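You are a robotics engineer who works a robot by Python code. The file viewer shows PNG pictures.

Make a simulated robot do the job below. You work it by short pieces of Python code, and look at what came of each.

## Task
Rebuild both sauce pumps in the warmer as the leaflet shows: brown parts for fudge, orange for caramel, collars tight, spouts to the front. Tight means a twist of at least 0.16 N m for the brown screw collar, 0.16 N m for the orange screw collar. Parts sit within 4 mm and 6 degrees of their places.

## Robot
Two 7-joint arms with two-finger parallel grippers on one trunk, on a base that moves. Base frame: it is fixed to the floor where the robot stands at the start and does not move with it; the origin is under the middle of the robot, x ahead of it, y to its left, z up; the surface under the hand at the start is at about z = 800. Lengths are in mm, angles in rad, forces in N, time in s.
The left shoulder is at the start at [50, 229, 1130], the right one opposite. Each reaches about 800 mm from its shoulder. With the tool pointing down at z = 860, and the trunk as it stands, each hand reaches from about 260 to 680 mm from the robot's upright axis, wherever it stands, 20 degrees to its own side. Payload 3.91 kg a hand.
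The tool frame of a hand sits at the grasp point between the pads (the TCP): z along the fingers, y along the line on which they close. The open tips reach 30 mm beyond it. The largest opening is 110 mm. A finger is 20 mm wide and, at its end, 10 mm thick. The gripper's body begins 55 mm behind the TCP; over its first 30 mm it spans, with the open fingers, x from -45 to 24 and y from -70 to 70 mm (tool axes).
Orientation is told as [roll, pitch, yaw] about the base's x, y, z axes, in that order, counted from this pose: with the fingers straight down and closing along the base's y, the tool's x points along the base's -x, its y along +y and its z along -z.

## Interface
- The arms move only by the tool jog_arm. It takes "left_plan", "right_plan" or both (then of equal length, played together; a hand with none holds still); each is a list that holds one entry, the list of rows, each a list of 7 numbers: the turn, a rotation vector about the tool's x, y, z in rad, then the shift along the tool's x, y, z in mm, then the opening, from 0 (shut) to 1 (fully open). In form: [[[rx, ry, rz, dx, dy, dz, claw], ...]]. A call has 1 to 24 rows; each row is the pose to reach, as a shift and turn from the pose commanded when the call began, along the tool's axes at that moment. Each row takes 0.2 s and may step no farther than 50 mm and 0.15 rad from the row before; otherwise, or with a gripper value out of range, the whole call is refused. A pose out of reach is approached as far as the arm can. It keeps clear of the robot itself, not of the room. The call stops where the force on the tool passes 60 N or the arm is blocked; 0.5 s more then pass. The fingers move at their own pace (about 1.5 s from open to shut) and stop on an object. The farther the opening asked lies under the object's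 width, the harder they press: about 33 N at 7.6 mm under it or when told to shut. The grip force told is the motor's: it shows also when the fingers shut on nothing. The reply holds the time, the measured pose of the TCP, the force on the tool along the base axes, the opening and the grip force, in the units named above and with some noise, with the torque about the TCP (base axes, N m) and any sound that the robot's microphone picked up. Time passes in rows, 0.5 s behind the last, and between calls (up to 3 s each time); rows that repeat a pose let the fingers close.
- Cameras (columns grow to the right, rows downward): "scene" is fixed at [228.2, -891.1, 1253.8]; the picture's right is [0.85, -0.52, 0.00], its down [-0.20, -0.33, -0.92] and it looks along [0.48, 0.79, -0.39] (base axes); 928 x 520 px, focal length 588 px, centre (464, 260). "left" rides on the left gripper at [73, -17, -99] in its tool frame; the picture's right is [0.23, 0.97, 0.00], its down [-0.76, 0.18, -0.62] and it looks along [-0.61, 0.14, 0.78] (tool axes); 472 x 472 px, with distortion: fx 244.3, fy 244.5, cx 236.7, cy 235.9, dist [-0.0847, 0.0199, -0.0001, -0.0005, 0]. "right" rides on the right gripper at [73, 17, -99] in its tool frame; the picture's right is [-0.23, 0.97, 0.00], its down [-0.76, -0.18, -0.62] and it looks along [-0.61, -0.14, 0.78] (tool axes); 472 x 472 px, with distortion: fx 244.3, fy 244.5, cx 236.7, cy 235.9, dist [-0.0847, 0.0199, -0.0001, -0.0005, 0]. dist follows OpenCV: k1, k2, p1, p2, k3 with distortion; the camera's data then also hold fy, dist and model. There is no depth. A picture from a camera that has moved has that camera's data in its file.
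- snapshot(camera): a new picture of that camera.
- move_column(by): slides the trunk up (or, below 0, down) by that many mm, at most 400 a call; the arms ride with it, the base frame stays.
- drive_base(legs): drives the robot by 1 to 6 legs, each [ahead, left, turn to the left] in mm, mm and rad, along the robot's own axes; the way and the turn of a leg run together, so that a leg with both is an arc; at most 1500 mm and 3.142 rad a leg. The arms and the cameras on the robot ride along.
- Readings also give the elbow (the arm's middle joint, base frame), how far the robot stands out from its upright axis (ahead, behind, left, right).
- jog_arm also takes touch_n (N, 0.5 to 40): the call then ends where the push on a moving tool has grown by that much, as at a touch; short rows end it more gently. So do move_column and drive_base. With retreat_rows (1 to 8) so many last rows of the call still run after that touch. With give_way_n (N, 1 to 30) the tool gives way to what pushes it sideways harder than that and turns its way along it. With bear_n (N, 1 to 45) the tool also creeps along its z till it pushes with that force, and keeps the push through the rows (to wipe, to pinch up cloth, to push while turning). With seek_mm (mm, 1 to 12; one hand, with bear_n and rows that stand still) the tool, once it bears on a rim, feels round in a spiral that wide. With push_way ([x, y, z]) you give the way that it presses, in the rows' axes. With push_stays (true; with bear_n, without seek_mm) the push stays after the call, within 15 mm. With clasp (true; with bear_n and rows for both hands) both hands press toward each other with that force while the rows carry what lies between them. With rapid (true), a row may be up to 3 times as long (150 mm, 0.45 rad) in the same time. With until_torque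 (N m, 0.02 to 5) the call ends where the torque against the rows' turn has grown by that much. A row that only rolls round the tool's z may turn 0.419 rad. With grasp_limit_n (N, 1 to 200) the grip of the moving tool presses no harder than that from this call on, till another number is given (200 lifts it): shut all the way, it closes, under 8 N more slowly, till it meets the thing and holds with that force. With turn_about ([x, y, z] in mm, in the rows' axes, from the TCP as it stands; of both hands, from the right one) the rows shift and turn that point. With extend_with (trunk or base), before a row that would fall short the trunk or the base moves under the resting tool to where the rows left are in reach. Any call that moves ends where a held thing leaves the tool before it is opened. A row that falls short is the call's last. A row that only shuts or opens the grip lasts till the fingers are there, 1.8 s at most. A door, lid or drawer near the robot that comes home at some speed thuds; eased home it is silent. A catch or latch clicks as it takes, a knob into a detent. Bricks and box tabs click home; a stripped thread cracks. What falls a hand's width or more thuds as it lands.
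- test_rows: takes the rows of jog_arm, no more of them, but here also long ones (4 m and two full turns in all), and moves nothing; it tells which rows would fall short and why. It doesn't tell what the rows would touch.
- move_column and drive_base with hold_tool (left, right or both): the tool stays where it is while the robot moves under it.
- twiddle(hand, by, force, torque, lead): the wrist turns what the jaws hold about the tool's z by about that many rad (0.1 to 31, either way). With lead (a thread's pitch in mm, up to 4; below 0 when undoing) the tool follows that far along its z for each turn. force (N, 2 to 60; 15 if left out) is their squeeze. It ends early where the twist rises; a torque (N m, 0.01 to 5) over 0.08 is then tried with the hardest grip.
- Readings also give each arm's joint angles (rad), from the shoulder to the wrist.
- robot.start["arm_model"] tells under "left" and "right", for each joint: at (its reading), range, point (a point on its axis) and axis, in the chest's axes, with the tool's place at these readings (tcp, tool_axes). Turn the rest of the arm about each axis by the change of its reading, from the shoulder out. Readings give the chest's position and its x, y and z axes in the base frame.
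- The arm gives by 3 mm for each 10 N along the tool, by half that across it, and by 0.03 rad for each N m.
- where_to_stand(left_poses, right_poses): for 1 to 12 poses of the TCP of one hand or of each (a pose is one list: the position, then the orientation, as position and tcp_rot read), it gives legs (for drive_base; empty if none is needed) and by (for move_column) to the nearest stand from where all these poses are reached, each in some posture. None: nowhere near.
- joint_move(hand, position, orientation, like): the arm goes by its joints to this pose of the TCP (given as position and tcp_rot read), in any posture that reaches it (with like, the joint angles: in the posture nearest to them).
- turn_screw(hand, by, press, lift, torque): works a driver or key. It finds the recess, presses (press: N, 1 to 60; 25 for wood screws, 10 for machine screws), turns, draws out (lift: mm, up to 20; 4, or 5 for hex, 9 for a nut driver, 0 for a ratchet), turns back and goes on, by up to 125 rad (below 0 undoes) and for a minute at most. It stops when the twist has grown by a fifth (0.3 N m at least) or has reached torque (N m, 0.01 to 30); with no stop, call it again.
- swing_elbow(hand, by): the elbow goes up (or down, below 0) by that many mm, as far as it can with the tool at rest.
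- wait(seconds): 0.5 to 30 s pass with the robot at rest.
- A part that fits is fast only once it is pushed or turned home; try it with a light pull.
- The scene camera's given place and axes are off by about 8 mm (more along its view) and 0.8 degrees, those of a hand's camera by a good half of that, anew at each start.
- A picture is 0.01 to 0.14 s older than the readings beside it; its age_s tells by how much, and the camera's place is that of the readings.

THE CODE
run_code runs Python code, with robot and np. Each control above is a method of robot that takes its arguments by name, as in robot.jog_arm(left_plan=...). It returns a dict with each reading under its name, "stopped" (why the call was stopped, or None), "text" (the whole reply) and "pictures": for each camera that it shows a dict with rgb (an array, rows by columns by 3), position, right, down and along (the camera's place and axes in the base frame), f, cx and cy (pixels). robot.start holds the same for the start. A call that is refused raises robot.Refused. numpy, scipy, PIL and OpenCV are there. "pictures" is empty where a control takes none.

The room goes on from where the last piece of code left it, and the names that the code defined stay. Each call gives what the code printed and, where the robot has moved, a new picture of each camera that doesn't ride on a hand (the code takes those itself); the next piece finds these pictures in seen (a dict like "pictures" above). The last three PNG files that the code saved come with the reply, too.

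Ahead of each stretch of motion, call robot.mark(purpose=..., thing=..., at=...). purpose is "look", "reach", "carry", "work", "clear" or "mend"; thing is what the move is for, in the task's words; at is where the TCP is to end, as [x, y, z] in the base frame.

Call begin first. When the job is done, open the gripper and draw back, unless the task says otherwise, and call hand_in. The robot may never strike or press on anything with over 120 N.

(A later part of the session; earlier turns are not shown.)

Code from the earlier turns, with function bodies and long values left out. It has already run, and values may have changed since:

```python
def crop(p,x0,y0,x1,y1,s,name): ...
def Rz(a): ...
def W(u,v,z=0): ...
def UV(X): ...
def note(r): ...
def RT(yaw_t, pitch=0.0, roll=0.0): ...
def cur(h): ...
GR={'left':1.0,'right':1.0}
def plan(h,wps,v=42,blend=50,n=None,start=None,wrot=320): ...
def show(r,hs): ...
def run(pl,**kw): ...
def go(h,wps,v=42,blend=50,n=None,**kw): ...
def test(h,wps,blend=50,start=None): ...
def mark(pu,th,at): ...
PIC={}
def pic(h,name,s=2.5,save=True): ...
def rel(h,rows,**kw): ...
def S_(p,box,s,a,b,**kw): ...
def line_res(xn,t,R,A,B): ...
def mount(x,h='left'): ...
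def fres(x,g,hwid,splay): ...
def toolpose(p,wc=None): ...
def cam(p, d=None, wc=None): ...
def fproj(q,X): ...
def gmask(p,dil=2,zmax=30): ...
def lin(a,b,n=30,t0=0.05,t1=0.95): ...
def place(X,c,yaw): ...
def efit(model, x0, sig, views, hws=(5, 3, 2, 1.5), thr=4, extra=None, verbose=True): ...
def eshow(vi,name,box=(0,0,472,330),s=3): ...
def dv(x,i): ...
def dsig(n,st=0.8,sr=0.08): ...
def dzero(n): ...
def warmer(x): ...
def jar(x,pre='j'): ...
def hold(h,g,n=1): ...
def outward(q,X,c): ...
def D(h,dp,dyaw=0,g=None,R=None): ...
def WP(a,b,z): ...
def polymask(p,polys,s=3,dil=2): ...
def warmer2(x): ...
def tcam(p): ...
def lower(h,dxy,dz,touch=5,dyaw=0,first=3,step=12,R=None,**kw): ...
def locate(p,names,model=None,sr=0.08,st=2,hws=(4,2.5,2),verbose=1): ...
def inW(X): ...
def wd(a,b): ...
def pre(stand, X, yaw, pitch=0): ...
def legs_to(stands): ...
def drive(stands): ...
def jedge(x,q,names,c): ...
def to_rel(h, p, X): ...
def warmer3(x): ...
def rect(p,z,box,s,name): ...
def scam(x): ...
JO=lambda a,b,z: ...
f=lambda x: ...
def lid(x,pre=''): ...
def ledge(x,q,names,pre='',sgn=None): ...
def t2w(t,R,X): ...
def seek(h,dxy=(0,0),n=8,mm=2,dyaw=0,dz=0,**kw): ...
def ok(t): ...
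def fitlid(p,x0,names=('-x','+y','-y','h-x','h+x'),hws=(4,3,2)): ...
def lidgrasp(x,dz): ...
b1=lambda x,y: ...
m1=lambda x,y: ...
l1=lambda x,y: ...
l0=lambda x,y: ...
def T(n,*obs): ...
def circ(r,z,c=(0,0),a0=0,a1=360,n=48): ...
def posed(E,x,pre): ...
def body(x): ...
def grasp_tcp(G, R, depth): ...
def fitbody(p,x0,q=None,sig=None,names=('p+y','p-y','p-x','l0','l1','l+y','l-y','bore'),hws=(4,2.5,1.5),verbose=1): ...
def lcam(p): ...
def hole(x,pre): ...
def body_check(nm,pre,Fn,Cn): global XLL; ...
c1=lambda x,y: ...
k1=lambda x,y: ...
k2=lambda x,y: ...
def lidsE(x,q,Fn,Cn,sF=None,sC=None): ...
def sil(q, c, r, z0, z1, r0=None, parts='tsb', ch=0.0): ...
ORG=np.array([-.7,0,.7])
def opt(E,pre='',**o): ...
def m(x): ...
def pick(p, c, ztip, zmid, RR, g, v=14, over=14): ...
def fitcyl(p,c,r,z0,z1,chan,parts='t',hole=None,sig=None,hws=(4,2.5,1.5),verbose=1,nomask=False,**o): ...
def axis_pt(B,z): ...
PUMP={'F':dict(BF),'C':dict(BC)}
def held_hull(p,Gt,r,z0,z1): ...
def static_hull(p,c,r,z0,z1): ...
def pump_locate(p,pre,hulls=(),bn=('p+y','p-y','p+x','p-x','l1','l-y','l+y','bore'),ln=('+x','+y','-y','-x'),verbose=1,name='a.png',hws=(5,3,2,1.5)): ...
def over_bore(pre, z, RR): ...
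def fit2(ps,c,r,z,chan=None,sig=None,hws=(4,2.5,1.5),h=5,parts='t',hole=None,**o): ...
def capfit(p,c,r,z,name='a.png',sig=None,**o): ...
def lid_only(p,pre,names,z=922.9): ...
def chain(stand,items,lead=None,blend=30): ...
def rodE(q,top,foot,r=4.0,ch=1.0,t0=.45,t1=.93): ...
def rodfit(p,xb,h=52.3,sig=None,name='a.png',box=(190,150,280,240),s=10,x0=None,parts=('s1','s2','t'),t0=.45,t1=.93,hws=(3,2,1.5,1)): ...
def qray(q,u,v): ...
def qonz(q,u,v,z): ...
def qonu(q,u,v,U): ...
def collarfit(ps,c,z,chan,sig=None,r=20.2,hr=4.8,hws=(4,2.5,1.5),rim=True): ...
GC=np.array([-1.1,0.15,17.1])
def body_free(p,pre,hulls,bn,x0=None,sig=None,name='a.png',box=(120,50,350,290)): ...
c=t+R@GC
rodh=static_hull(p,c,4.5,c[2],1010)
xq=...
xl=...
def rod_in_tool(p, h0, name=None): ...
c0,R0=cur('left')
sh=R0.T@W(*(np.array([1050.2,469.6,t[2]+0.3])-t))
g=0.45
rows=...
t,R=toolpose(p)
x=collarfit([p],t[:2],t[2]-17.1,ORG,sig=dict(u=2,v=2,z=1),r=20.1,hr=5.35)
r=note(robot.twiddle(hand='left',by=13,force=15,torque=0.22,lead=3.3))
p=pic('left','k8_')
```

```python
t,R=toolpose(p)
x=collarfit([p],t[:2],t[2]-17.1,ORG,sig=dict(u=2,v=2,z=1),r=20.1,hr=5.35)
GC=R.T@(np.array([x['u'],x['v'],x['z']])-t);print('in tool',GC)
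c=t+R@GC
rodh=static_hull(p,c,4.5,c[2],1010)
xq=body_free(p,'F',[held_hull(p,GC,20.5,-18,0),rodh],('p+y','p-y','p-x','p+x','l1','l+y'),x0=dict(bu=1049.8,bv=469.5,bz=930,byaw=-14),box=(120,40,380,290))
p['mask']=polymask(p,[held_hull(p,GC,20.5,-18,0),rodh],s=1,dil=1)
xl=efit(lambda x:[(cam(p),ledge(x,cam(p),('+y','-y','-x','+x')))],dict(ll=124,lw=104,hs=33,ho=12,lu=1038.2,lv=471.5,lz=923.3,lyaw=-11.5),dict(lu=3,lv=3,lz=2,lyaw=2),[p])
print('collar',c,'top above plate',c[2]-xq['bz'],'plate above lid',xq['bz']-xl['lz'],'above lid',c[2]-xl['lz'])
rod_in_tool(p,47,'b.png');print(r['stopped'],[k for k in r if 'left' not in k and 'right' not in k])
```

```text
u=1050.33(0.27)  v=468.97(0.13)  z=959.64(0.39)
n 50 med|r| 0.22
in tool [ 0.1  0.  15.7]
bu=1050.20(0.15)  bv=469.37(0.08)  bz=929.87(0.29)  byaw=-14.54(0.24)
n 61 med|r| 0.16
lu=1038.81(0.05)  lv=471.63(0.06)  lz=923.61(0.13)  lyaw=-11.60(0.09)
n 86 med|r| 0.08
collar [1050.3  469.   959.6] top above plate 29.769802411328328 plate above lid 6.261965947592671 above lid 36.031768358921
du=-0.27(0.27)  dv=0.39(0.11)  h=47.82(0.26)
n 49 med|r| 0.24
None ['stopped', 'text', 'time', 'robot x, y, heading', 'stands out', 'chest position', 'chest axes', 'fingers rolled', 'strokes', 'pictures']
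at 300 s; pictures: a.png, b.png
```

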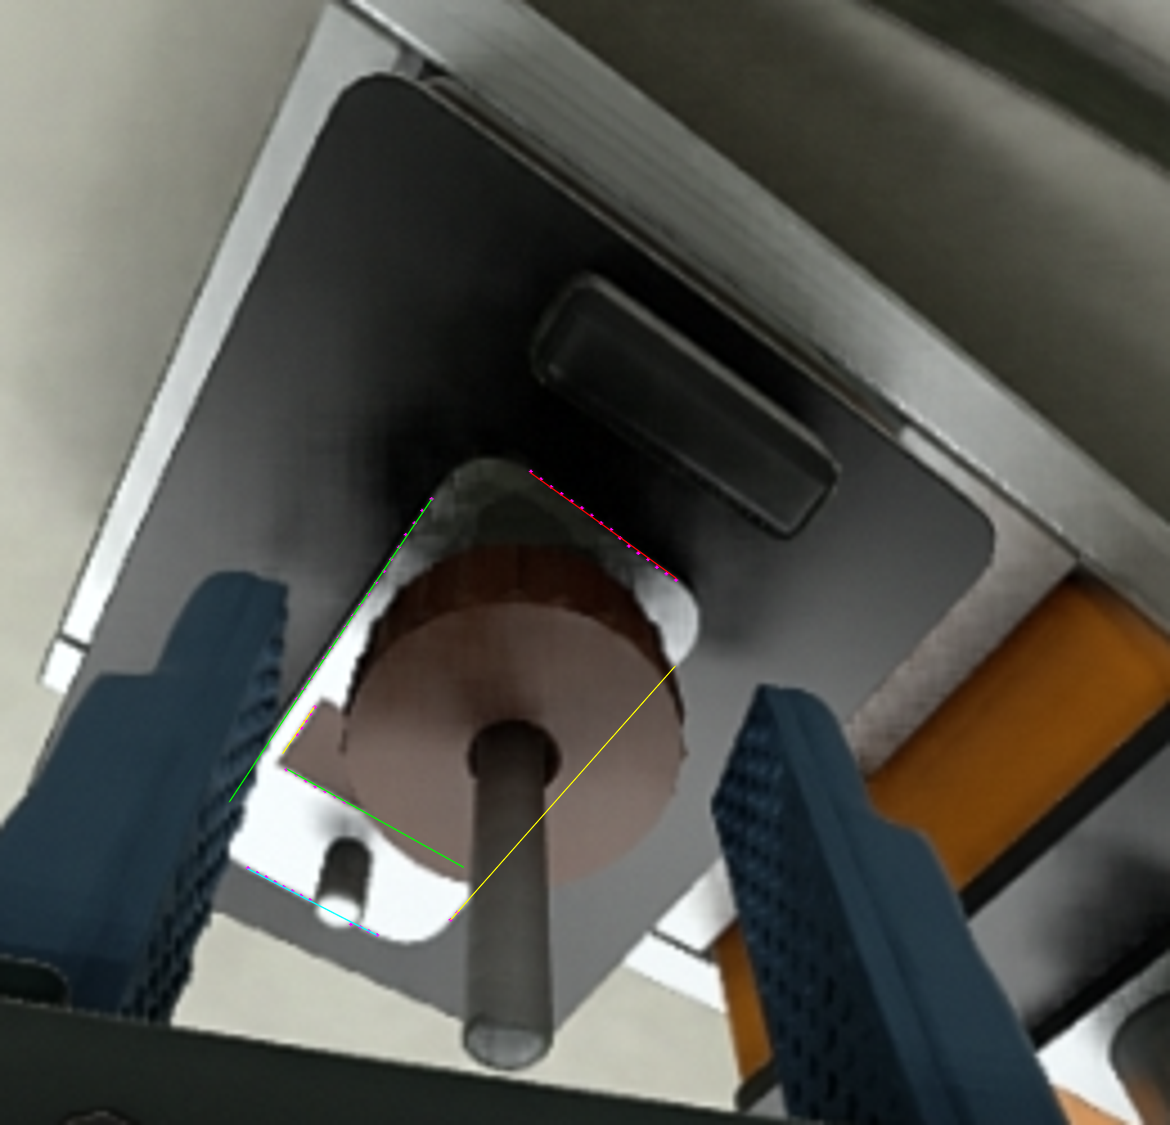

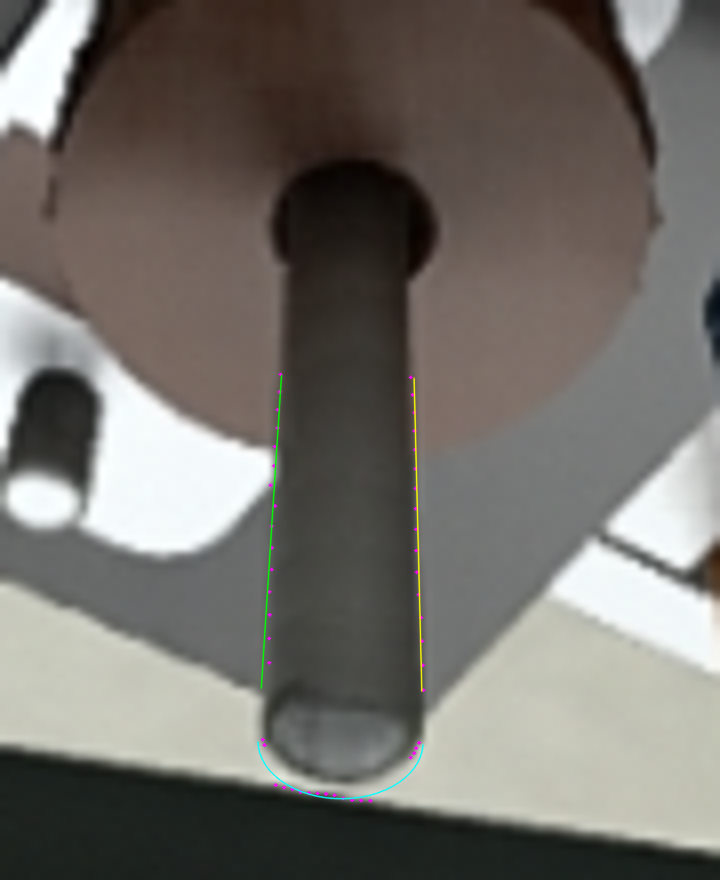

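```python
ang=[0,0.12,0.4,0.7,1.0,1.3,1.6,1.9,2.2,2.5,2.8,3.0,3.1]
rows=[[0,0,a,0,0,0,0] for a in ang]
r=rel('left',rows,bear_n=3,until_torque=0.2,grasp_limit_n=9)
p=pic('left','k9_',save=False);crop(p,100,40,400,300,4,'a.png')
```

```text
left uvz [1050.5  469.3  974.7] rpy [ 0.1  0.1 10.8] F [ 1.1 -0.1  2.4] M [-0.09, -0.05, 0.17] w 38.6 gf 7.7 q [0.81, 1.93, -1.44, 0.68, -0.94, 1.42, -2.66] elb [ 759.7  539.4 1199.7]
  t 305.0 stopped None {"left joints allow a turn about the tool's z of": [0.349, -5.934]}
k9_ mount [ 73.3 -17.4 -97. ]
at 305 s; pictures: scene, a.png
```

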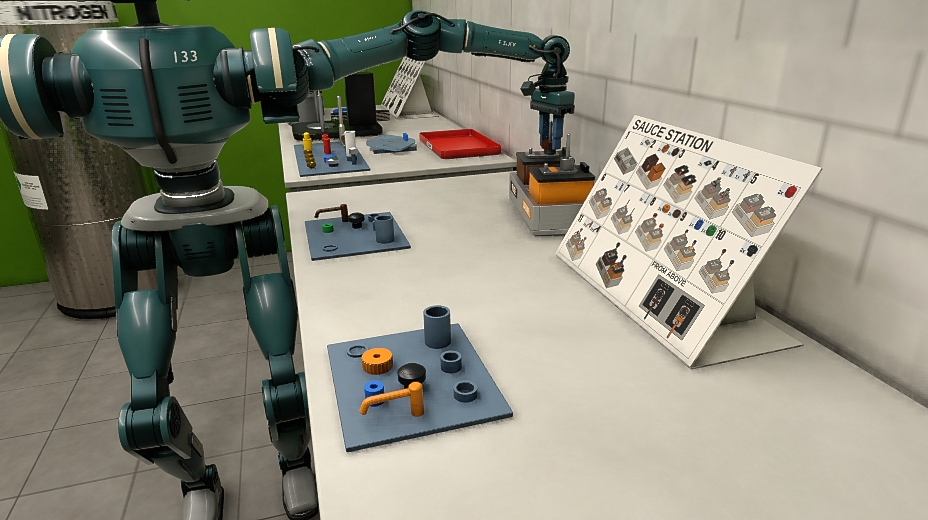

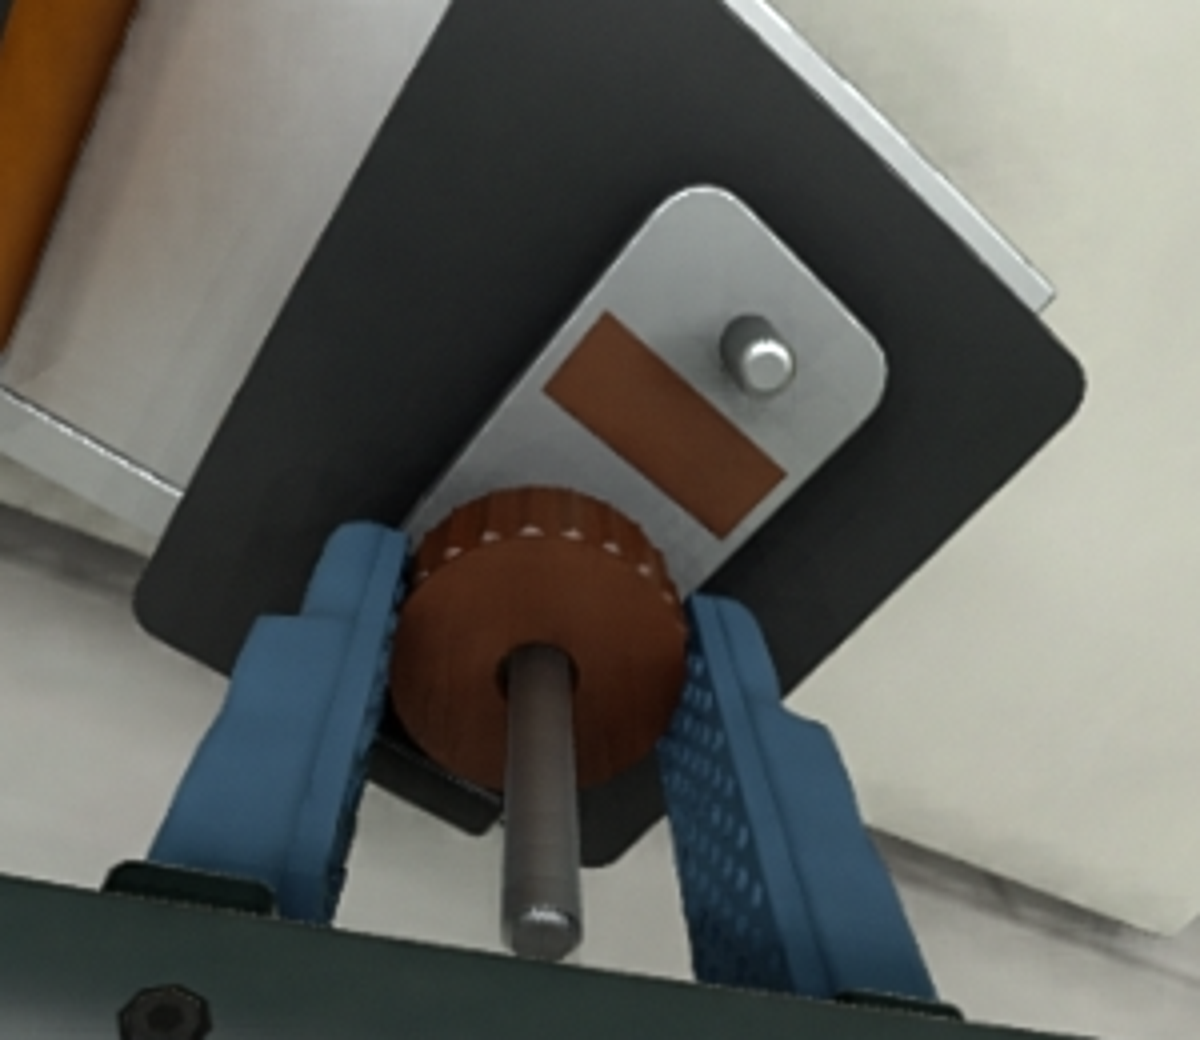

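```python
rows=[[0,0,a,0,0,0,0] for a in [0,0.03,0.06,0.09,0.12,0.15,0.18,0.21,0.24,0.27,0.30]]
r=rel('left',rows,until_torque=0.08,grasp_limit_n=25)
p=pic('left','k10_',save=False);crop(p,100,40,400,300,4,'a.png')
```

```text
left uvz [1050.6  469.2  974.7] rpy [0.  0.1 3.7] F [0.5 0.4 0. ] M [-0.0, -0.03, 0.05] w 38.2 gf 21.6 q [0.82, 1.94, -1.44, 0.69, -0.96, 1.42, -2.79] elb [ 758.6  538.8 1196.6]
  t 306.8 stopped stopped in row 6 (left hand): the torque grew by the amount asked; the commanded pose is now the measured one {"left joints allow a turn about the tool's z of": [0.175, -6.109], 'stopped in row 6 (left hand)': 'the torque grew by the amount asked; the commanded pose is now the measured one'}
k10_ mount [ 73.3 -18.1 -96.7]
at 307 s; pictures: scene, a.png
```

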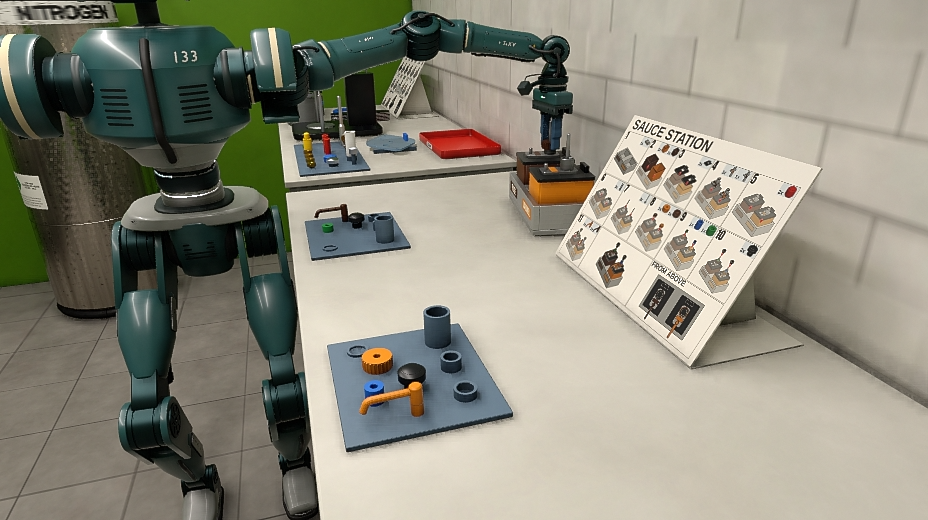

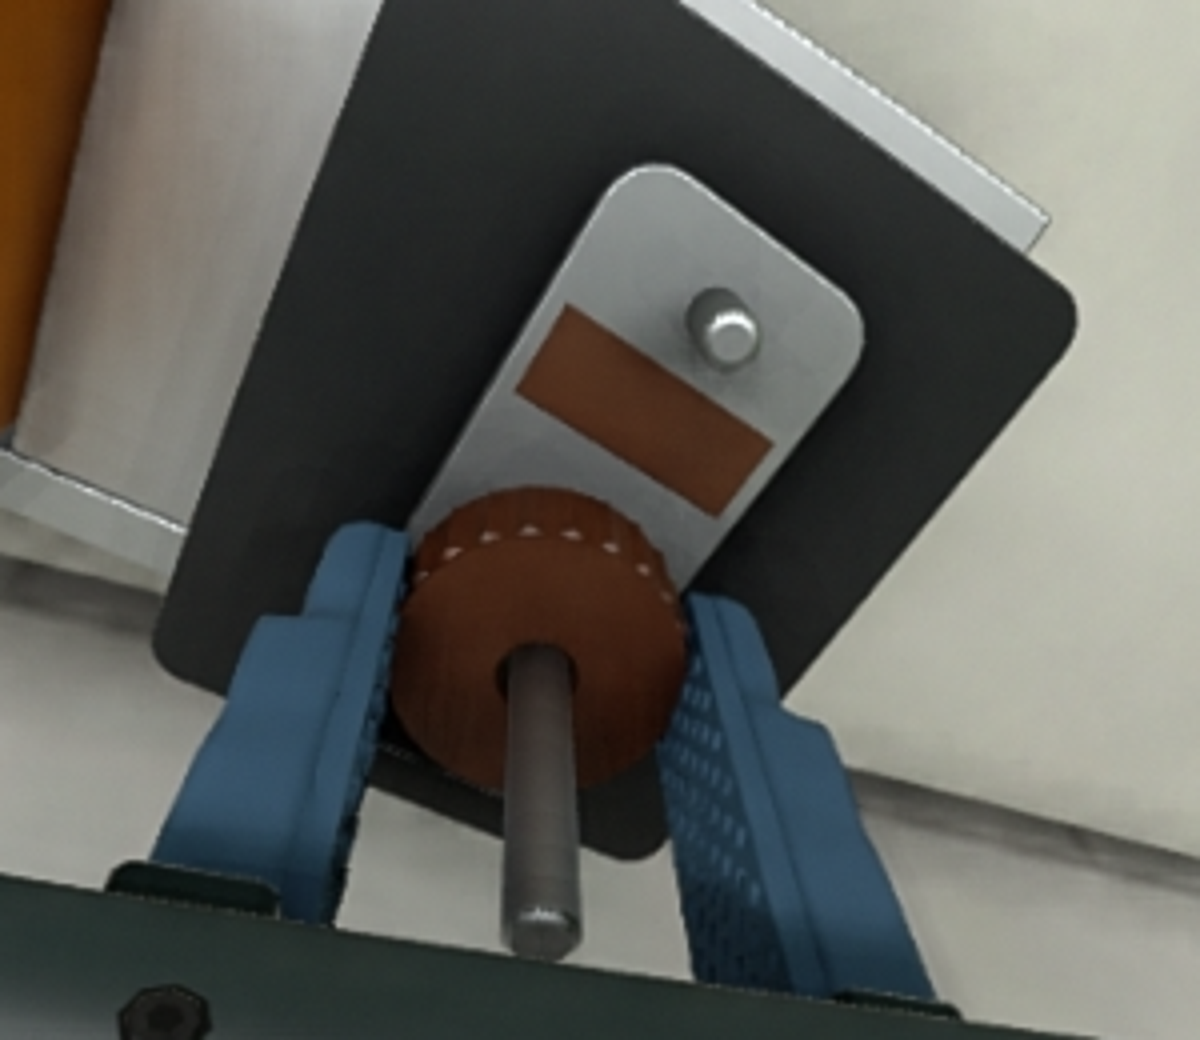

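```python
def bodylid_front(p,pre,byaw=-14.5,name=None,bn=('p+y','p-y','p-x','l0','l1','l+y','l-y'),ln=('+y','-y','-x')):
    t,R=toolpose(p);c=t+R@GC;B=PUMP[pre]
    rodh=static_hull(p,c,4.5,c[2],1010)
    xq=body_free(p,pre,[held_hull(p,GC,20.5,-18,0),rodh],bn,x0=dict(bu=c[0],bv=c[1],bz=930,byaw=byaw),box=(120,0,380,280),name=name)
    l=place([[-12,0,0]],c,-12)[0]
    xl=efit(lambda x:[(cam(p),ledge(x,cam(p),ln))],dict(ll=124,lw=104,hs=33,ho=12,lu=l[0],lv=l[1],lz=923.3,lyaw=-12),dict(lu=3,lv=3,lz=2,lyaw=2),[p])
    print('collar',c,'above lid',c[2]-xl['lz']);return xq,xl
for k in ('k9_','k10_'): bodylid_front(PIC[k],'F',name='a.png')
```

```text
bu=1049.39(0.05)  bv=468.71(0.09)  bz=931.11(0.23)  byaw=-15.53(0.15)
n 113 med|r| 0.07
lu=1038.40(0.05)  lv=471.64(0.05)  lz=923.09(0.15)  lyaw=-12.26(0.07)
n 78 med|r| 0.08
collar [1050.3  469.1  958. ] above lid 34.95293194705778
bu=1049.50(0.06)  bv=468.28(0.09)  bz=931.07(0.23)  byaw=-15.33(0.16)
n 113 med|r| 0.07
lu=1038.56(0.04)  lv=471.11(0.05)  lz=922.95(0.15)  lyaw=-12.12(0.07)
n 78 med|r| 0.05
collar [1050.4  468.7  957.9] above lid 34.951142570826505
at 307 s; pictures: a.png
```

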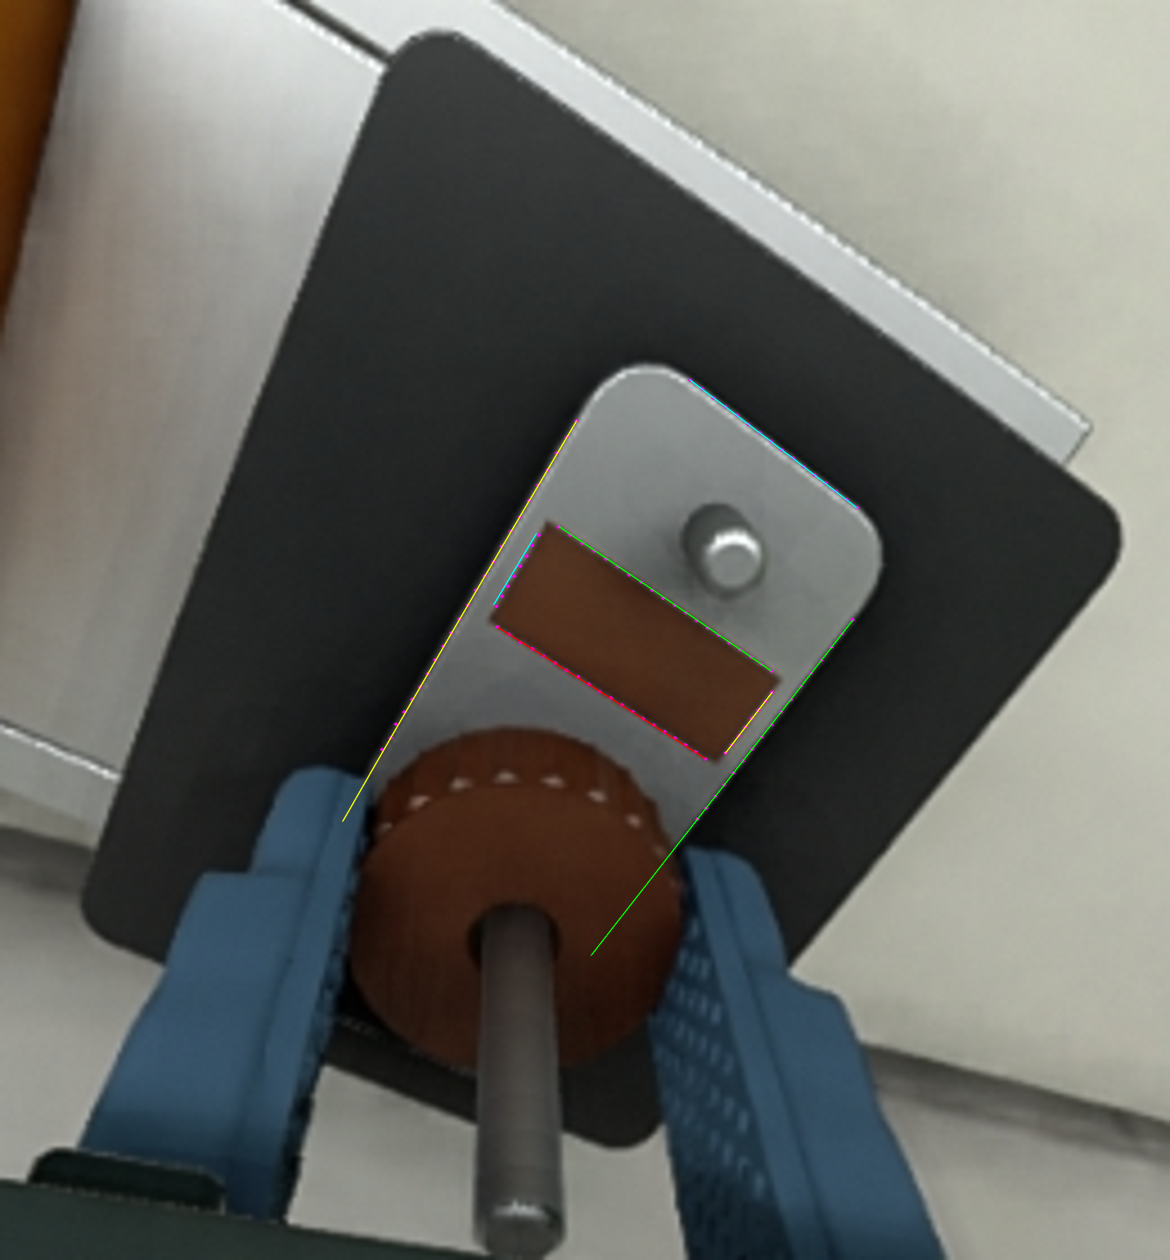

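```python
r=rel('left',[[0,0,0.02,0,0,0,0],[0,0,0.04,0,0,0,0]])
print(r['left_moment'])
```

```text
left uvz [1050.6  468.4  975.3] rpy [ 0.  -0.1  2.2] F [ 1.1 -1.3  0.3] M [0.02, -0.01, 0.25] w 38.2 gf 21.8 q [0.82, 1.93, -1.44, 0.68, -0.96, 1.42, -2.81] elb [ 759.8  539.6 1197.2]
  t 307.4 stopped None {"left joints allow a turn about the tool's z of": [0.175, -6.109]}
[0.02, -0.02, 0.25]
at 307 s; pictures: scene
```

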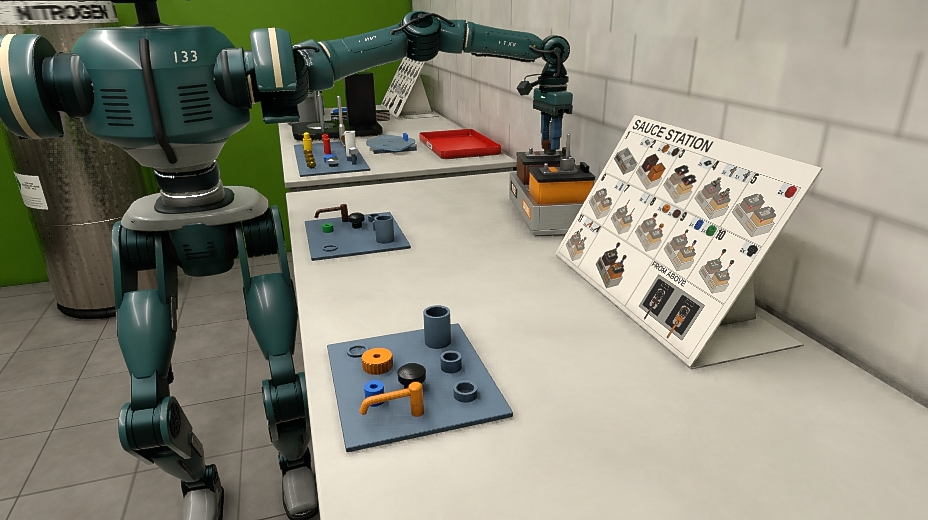

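```python
r=rel('left',[[0,0,-0.04,0,0,0,0],[0,0,-0.078,0,0,0,0]])
p=pic('left','k11_',save=False);xq,xl=bodylid_front(p,'F',byaw=-12,name='a.png')
```

```text
left uvz [1051.3  469.5  973.5] rpy [-0.1  0.1  5.8] F [ 0.3 -1.9  0.2] M [-0.0, 0.02, -0.02] w 38.2 gf 21.3 q [0.81, 1.93, -1.44, 0.68, -0.95, 1.42, -2.76] elb [ 759.8  539.6 1197.2]
  t 308.1 stopped None {"left joints allow a turn about the tool's z of": [0.175, -6.109]}
k11_ mount [ 73.9 -18.  -99.6]
bu=1049.96(0.06)  bv=468.46(0.10)  bz=931.27(0.23)  byaw=-12.64(0.16)
n 113 med|r| 0.07
lu=1038.64(0.04)  lv=470.78(0.05)  lz=923.16(0.15)  lyaw=-12.30(0.07)
n 77 med|r| 0.06
collar [1050.9  469.   958.2] above lid 34.99310679035091
at 308 s; pictures: scene, a.png
```

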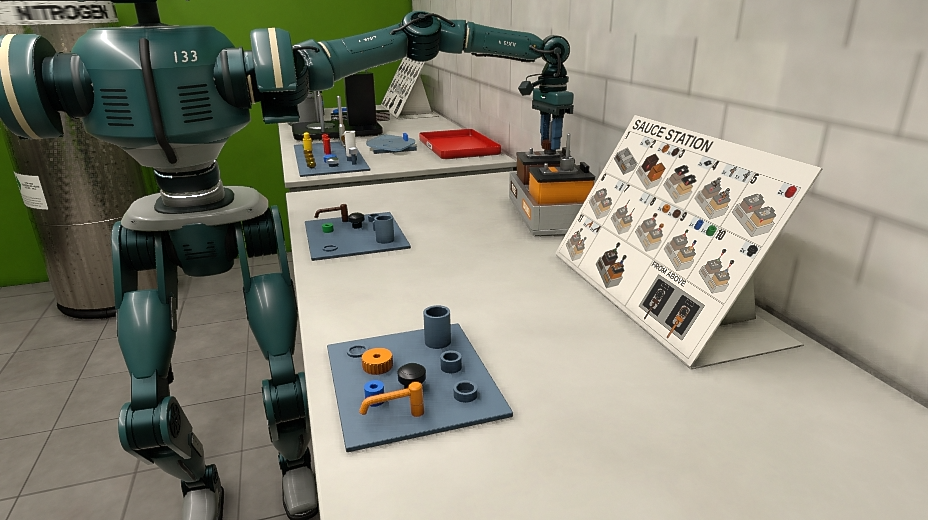

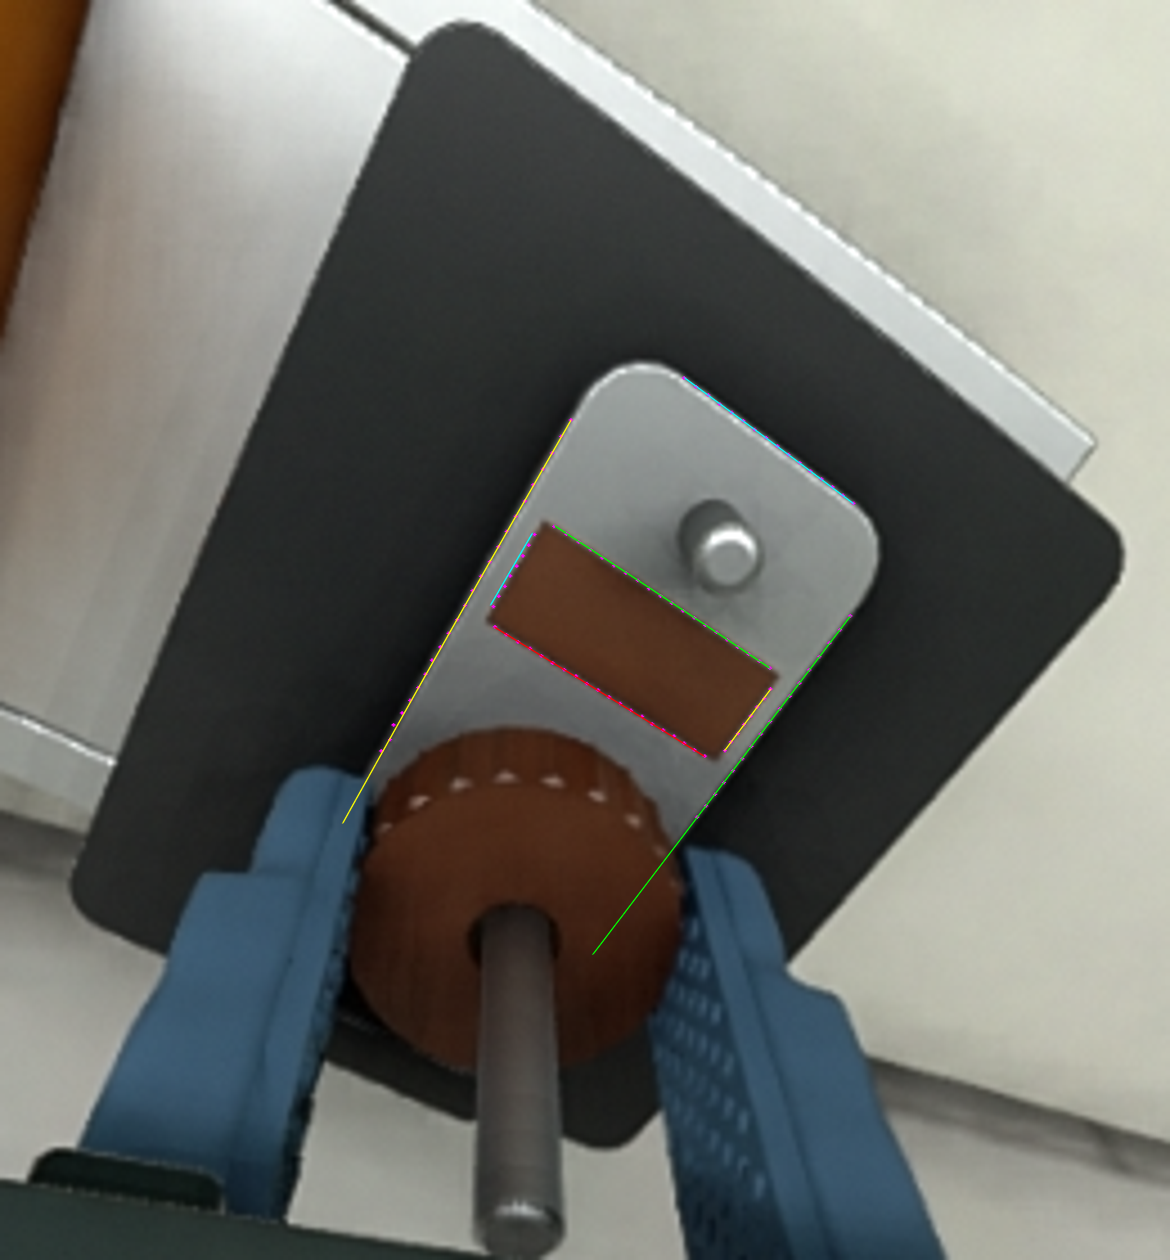

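```python
PUMP['F'].update(bu=1050.7,bv=469.0,byaw=-12.6)
SA2=(230,255,-90)
c0,R0=cur('left');RV=RT(150,0)
p1,R1=pre(SA2,(526.5,-122.4,880),150,0);print(UV(p1))
ex=c0+W(-62,-6,42)
wps=[(c0+W(0,0,22),R0,0.5),(ex,R0,0.5),(W(760,300,1000),RT(78,0),0.5),(p1+[0,0,25],R1,0.5),(p1,R1,0.5)]
ps=plan('left',wps,44,30,wrot=330);print(len(ps))
GR['left']=0.5
r=test('left',wps,blend=30)
```

```text
[531.7 146.1 880. ]
24
24 every row is in reach
at 308 s; pictures: scene
```

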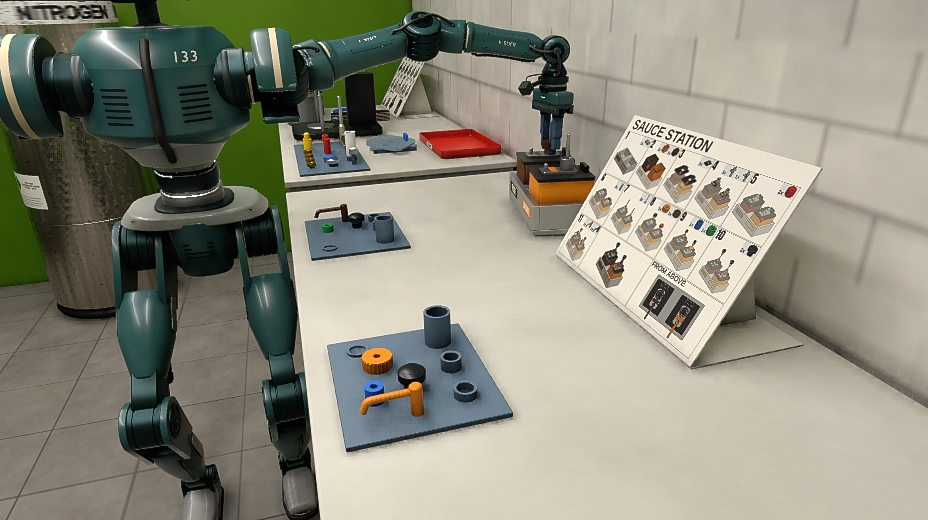

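```python
mark('clear','brown screw collar',ex)
r=run({'left':[(c0,R0,0.5)]},grasp_limit_n=200)
mark('reach','orange screw collar',W(526.5,-122.4,840))
r=go('left',wps,v=44,blend=30)
if not r['stopped']:
    r=drive([SA2])
    p=pic('left','o1')
    x=collarfit([p],(526.5,-122.4),823.1,ORG,sig=dict(u=3,v=3,r=1,hr=1),r=20.1,hr=5.2)
    eshow(0,'a.png',(185,120,295,230),8)
```

```text
left uvz [1051.3  469.8  973.6] rpy [-0.1  0.1  5.9] F [ 0.6 -0.2 -0.7] M [0.01, 0.0, 0.0] w 54.9 gf 0.0 q [0.81, 1.93, -1.44, 0.68, -0.95, 1.42, -2.76] elb [ 759.8  539.6 1197.2]
  t 308.6 stopped None {'left_mean force': [0.23, -0.19, -0.17], 'right_mean force': [-0.33, 0.11, 0.14], "left joints allow a turn about the tool's z of": [0.175, -6.109]}
left uvz [530.8 145.7 878.2] rpy [ -0.1  -0.1 150.1] F [-0.3  0.1 -0.1] M [0.0, -0.02, 0.01] w 54.9 gf 0.2 q [-0.8, 2.32, 0.33, 2.09, -1.35, 0.82, 1.9] elb [ 685.8  308.6 1268.5]
  t 313.9 stopped None {"left joints allow a turn about the tool's z of": [4.887, -1.222]}
legs [[268.71, -5.46, 0.0]] stand [ 228.2  256.5 1132.2] -90.0
left uvz [ 524.9 -119.7  878.4] rpy [ -0.1  -0.1 150.1] F [-1.4 -0.3  0. ] M [0.03, 0.02, -0.01] w 54.9 gf 0.1 q [-0.8, 2.32, 0.33, 2.09, -1.35, 0.82, 1.9] elb [ 679.3   37.1 1268.8]
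  t 316.0 stopped None {}
o1 mount [ 73.3 -14.1 -98.5]
u=525.57(0.09)  v=-122.07(0.07)  r=20.13(0.08)  hr=5.28(0.08)
n 69 med|r| 0.15
at 316 s; pictures: scene, o1.png, a.png
```

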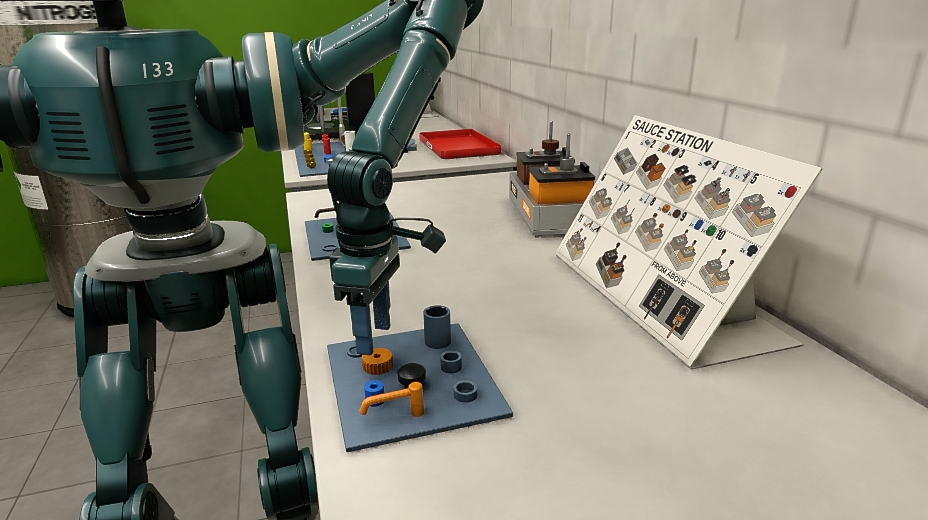

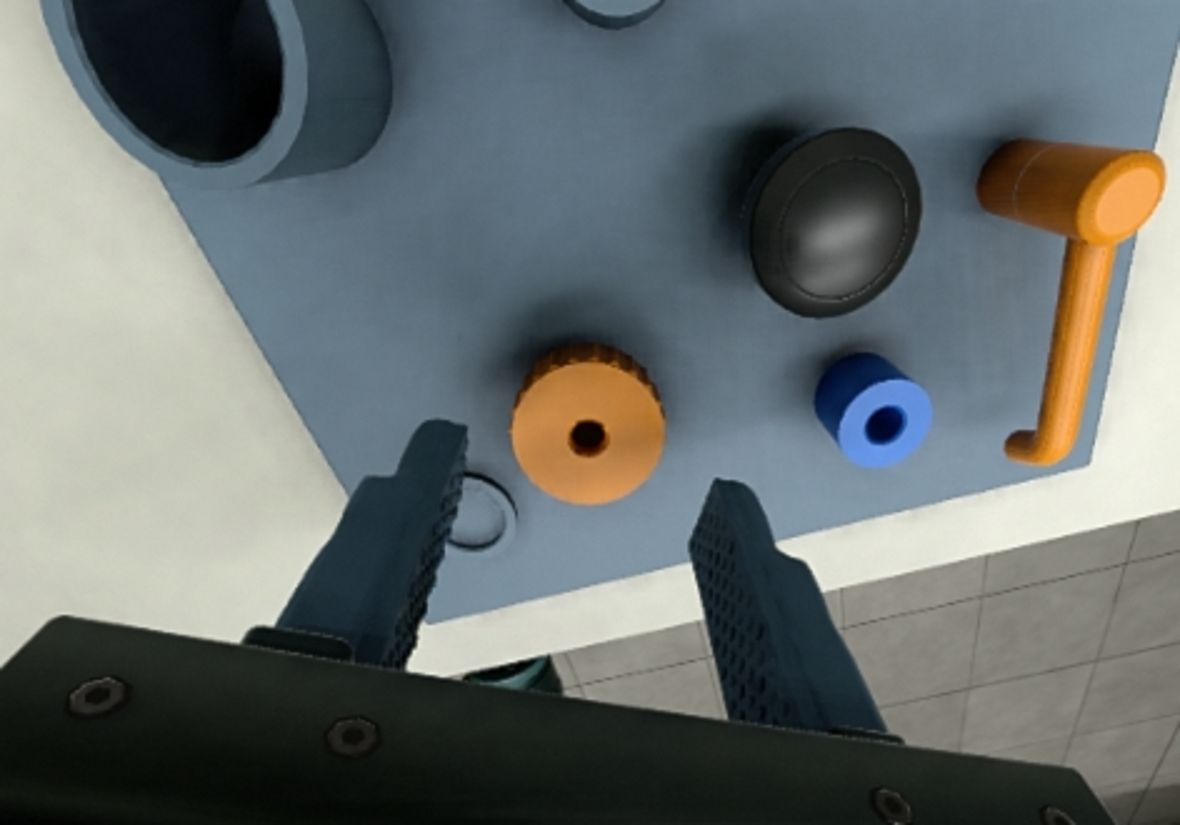

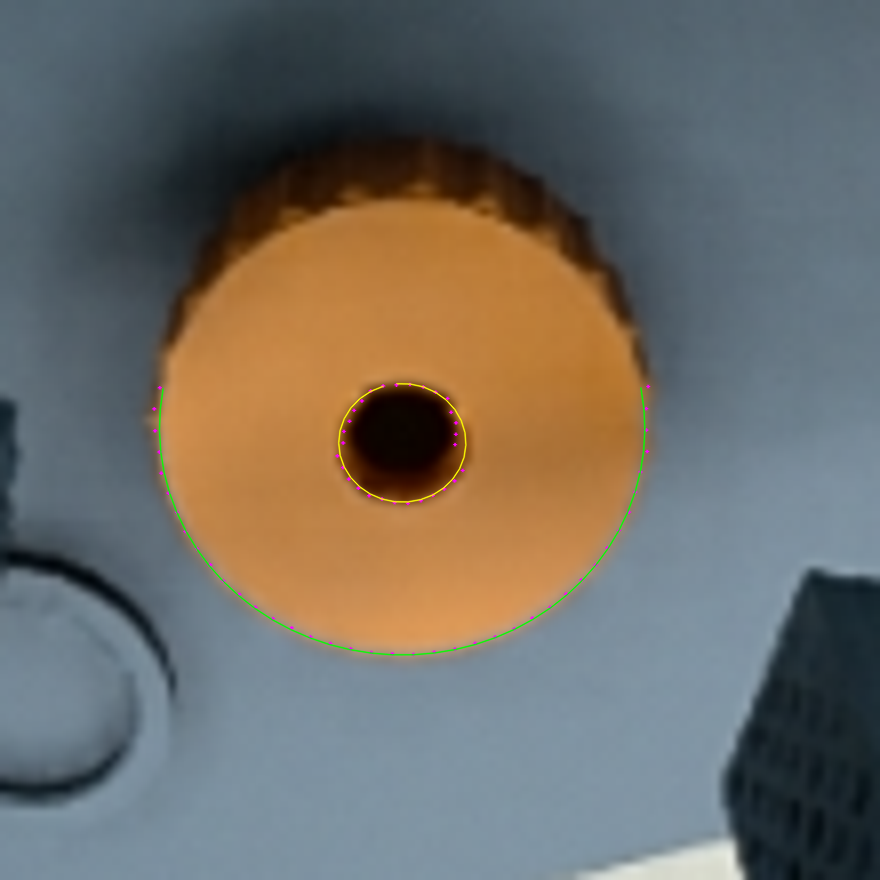

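```python
r=pick(p,(x['u'],x['v']),810.5,815,RV,0.47,v=14)
p=pic('left','o2',save=False)
x=collarfit([p],(525.6,-122.1),823.1,ORG,sig=dict(u=3,v=3,z=0.5),r=20.1,hr=5.3)
eshow(0,'a.png',(180,140,300,260),8)
t,R=toolpose(p);GC=R.T@(np.array([x['u'],x['v'],x['z']])-t);print('collar top in tool',GC)
c0,_=cur('left')
for yaw in (170,230,290):
    RV2=RT(yaw,0)
    wps=[(c0+[0,0,70],RV,0.),(W(860,130,1040),RT((150+2*yaw)/3,0),0.),(W(1021.8,321,1058),RV2,0.),(W(1021.8,321,975),RV2,0.)]
    r=test('left',wps,blend=45)
```

```text
left uvz [ 527.3 -122.9  841.4] rpy [ -0.1  -0.1 150.1] F [0.1 0.2 0.3] M [-0.0, 0.02, 0.0] w 39.0 gf 32.9 q [-0.92, 2.36, 0.32, 2.05, -1.42, 0.72, 1.95] elb [ 669.2   20.  1253.4]
  t 318.0 stopped None {"left joints allow a turn about the tool's z of": [4.887, -1.047]}
o2 mount [ 72.3 -16.  -96.8]
u=525.93(0.27)  v=-122.85(0.13)  z=823.37(0.38)
n 52 med|r| 0.21
collar top in tool [-0.7  0.2 17. ]
22 every row is in reach
22 every row is in reach
24 every row is in reach
at 318 s; pictures: scene, a.png
```

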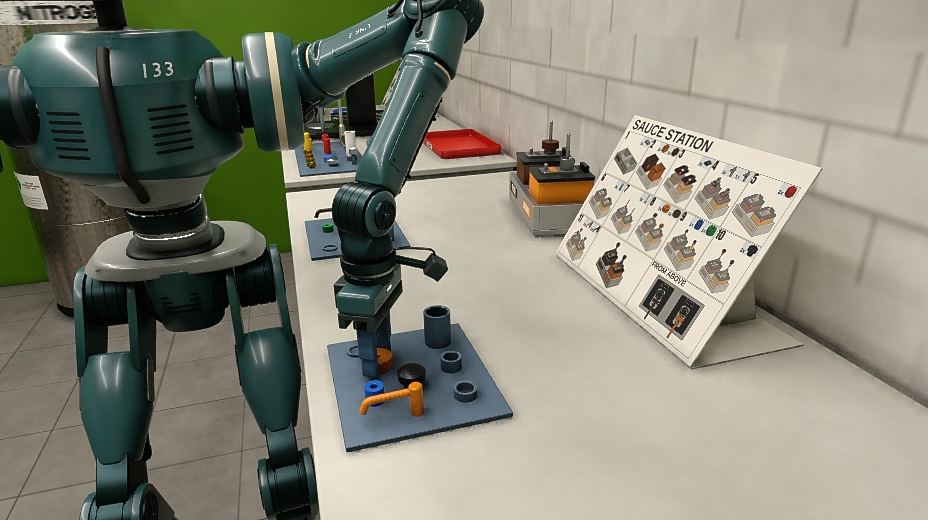

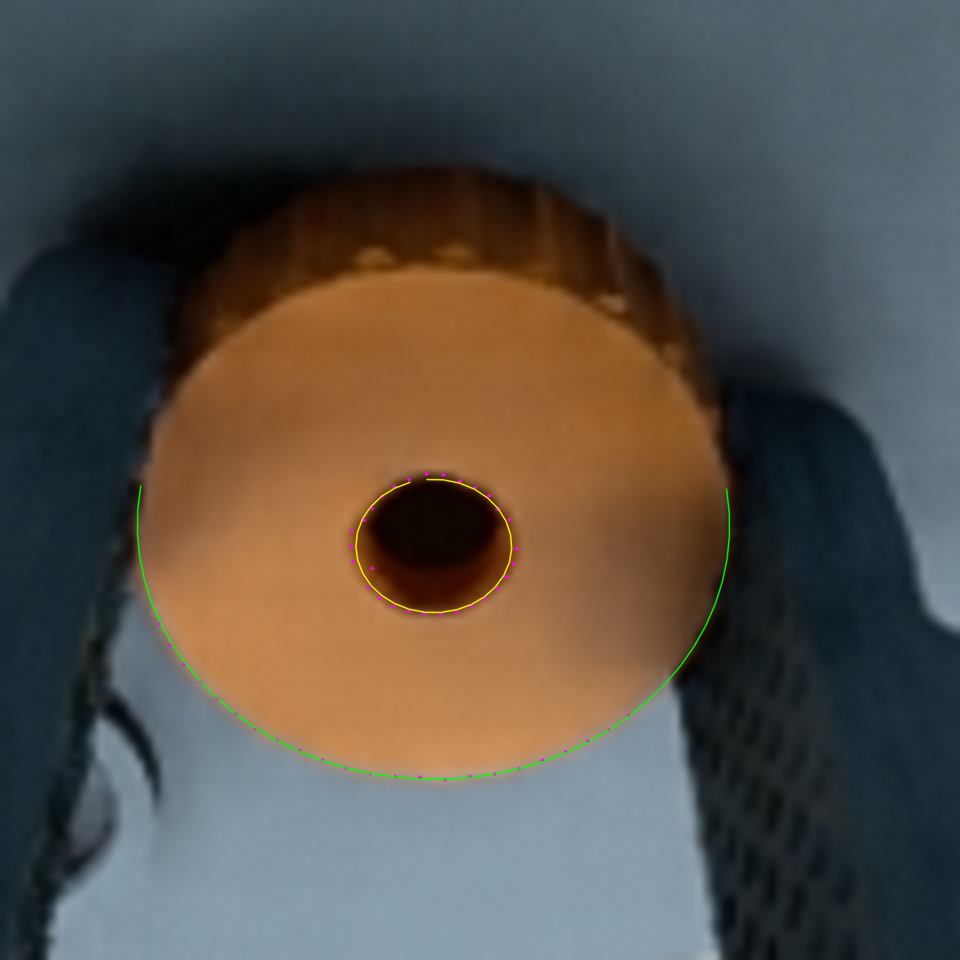

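```python
GC=np.array([-0.7,0.15,17.1]);RV2=RT(195,0)
tg=W(1021.7,320.3,1005.8+17)-RV2@GC;print(UV(tg))
wps=[(c0+[0,0,70],RV,0.),(W(860,130,1045),RT(178,0),0.),(tg+[0,0,34],RV2,0.),(tg,RV2,0.)]
r=test('left',wps,blend=45)
if r['text'].startswith('every'):
    mark('carry','orange screw collar',W(1022,321,980))
    ps=plan('left',wps[:3],42,45)
    r=run({'left':ps[:-1]+[(tg+[0,0,30],RV2,0.),(tg+[0,0,14],RV2,0.),(tg,RV2,0.)]})
    p=pic('left','o3',save=False)
    t,R=toolpose(p);c=t+R@GC
    xb=pump_locate(p,'C',[held_hull(p,GC,21,-18,0),static_hull(p,(1022,320.5),4.5,930,1006)],name=None,ln=('+x','+y','-y'),bn=('p+y','p-y','p+x','bore'))
    eshow(0,'c.png',(120,20,350,250),4.5)
    rod=np.array([xb['bu']+0.0,xb['bv']-0.9,xb['bz']+23.5+52.5]);print(c,rod-c)
```

```text
[1022.3  320.6 1039.9]
21 every row is in reach
left uvz [1022.2  322.  1037.8] rpy [   0.2   -0.5 -165.3] F [-0.1 -0.3  0. ] M [0.01, 0.01, 0.03] w 39.0 gf 32.9 q [0.92, 2.18, -1.54, 0.72, -0.94, 1.53, 0.35] elb [ 723.4  335.  1231.1]
  t 322.9 stopped None {"left joints allow a turn about the tool's z of": [3.316, -2.793]}
o3 mount [ 74.  -17.5 -98.8]
bu=1021.99(0.11)  bv=321.35(0.09)  bz=929.16(0.36)  byaw=-11.73(0.29)  lu=1010.71(0.08)  lv=324.40(0.07)  lz=922.63(0.32)  lyaw=-11.73(0.11)
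n 132 med|r| 0.1
[1021.9  322.  1020.6] [  0.1  -1.5 -15.4]
at 323 s; pictures: scene, c.png
```

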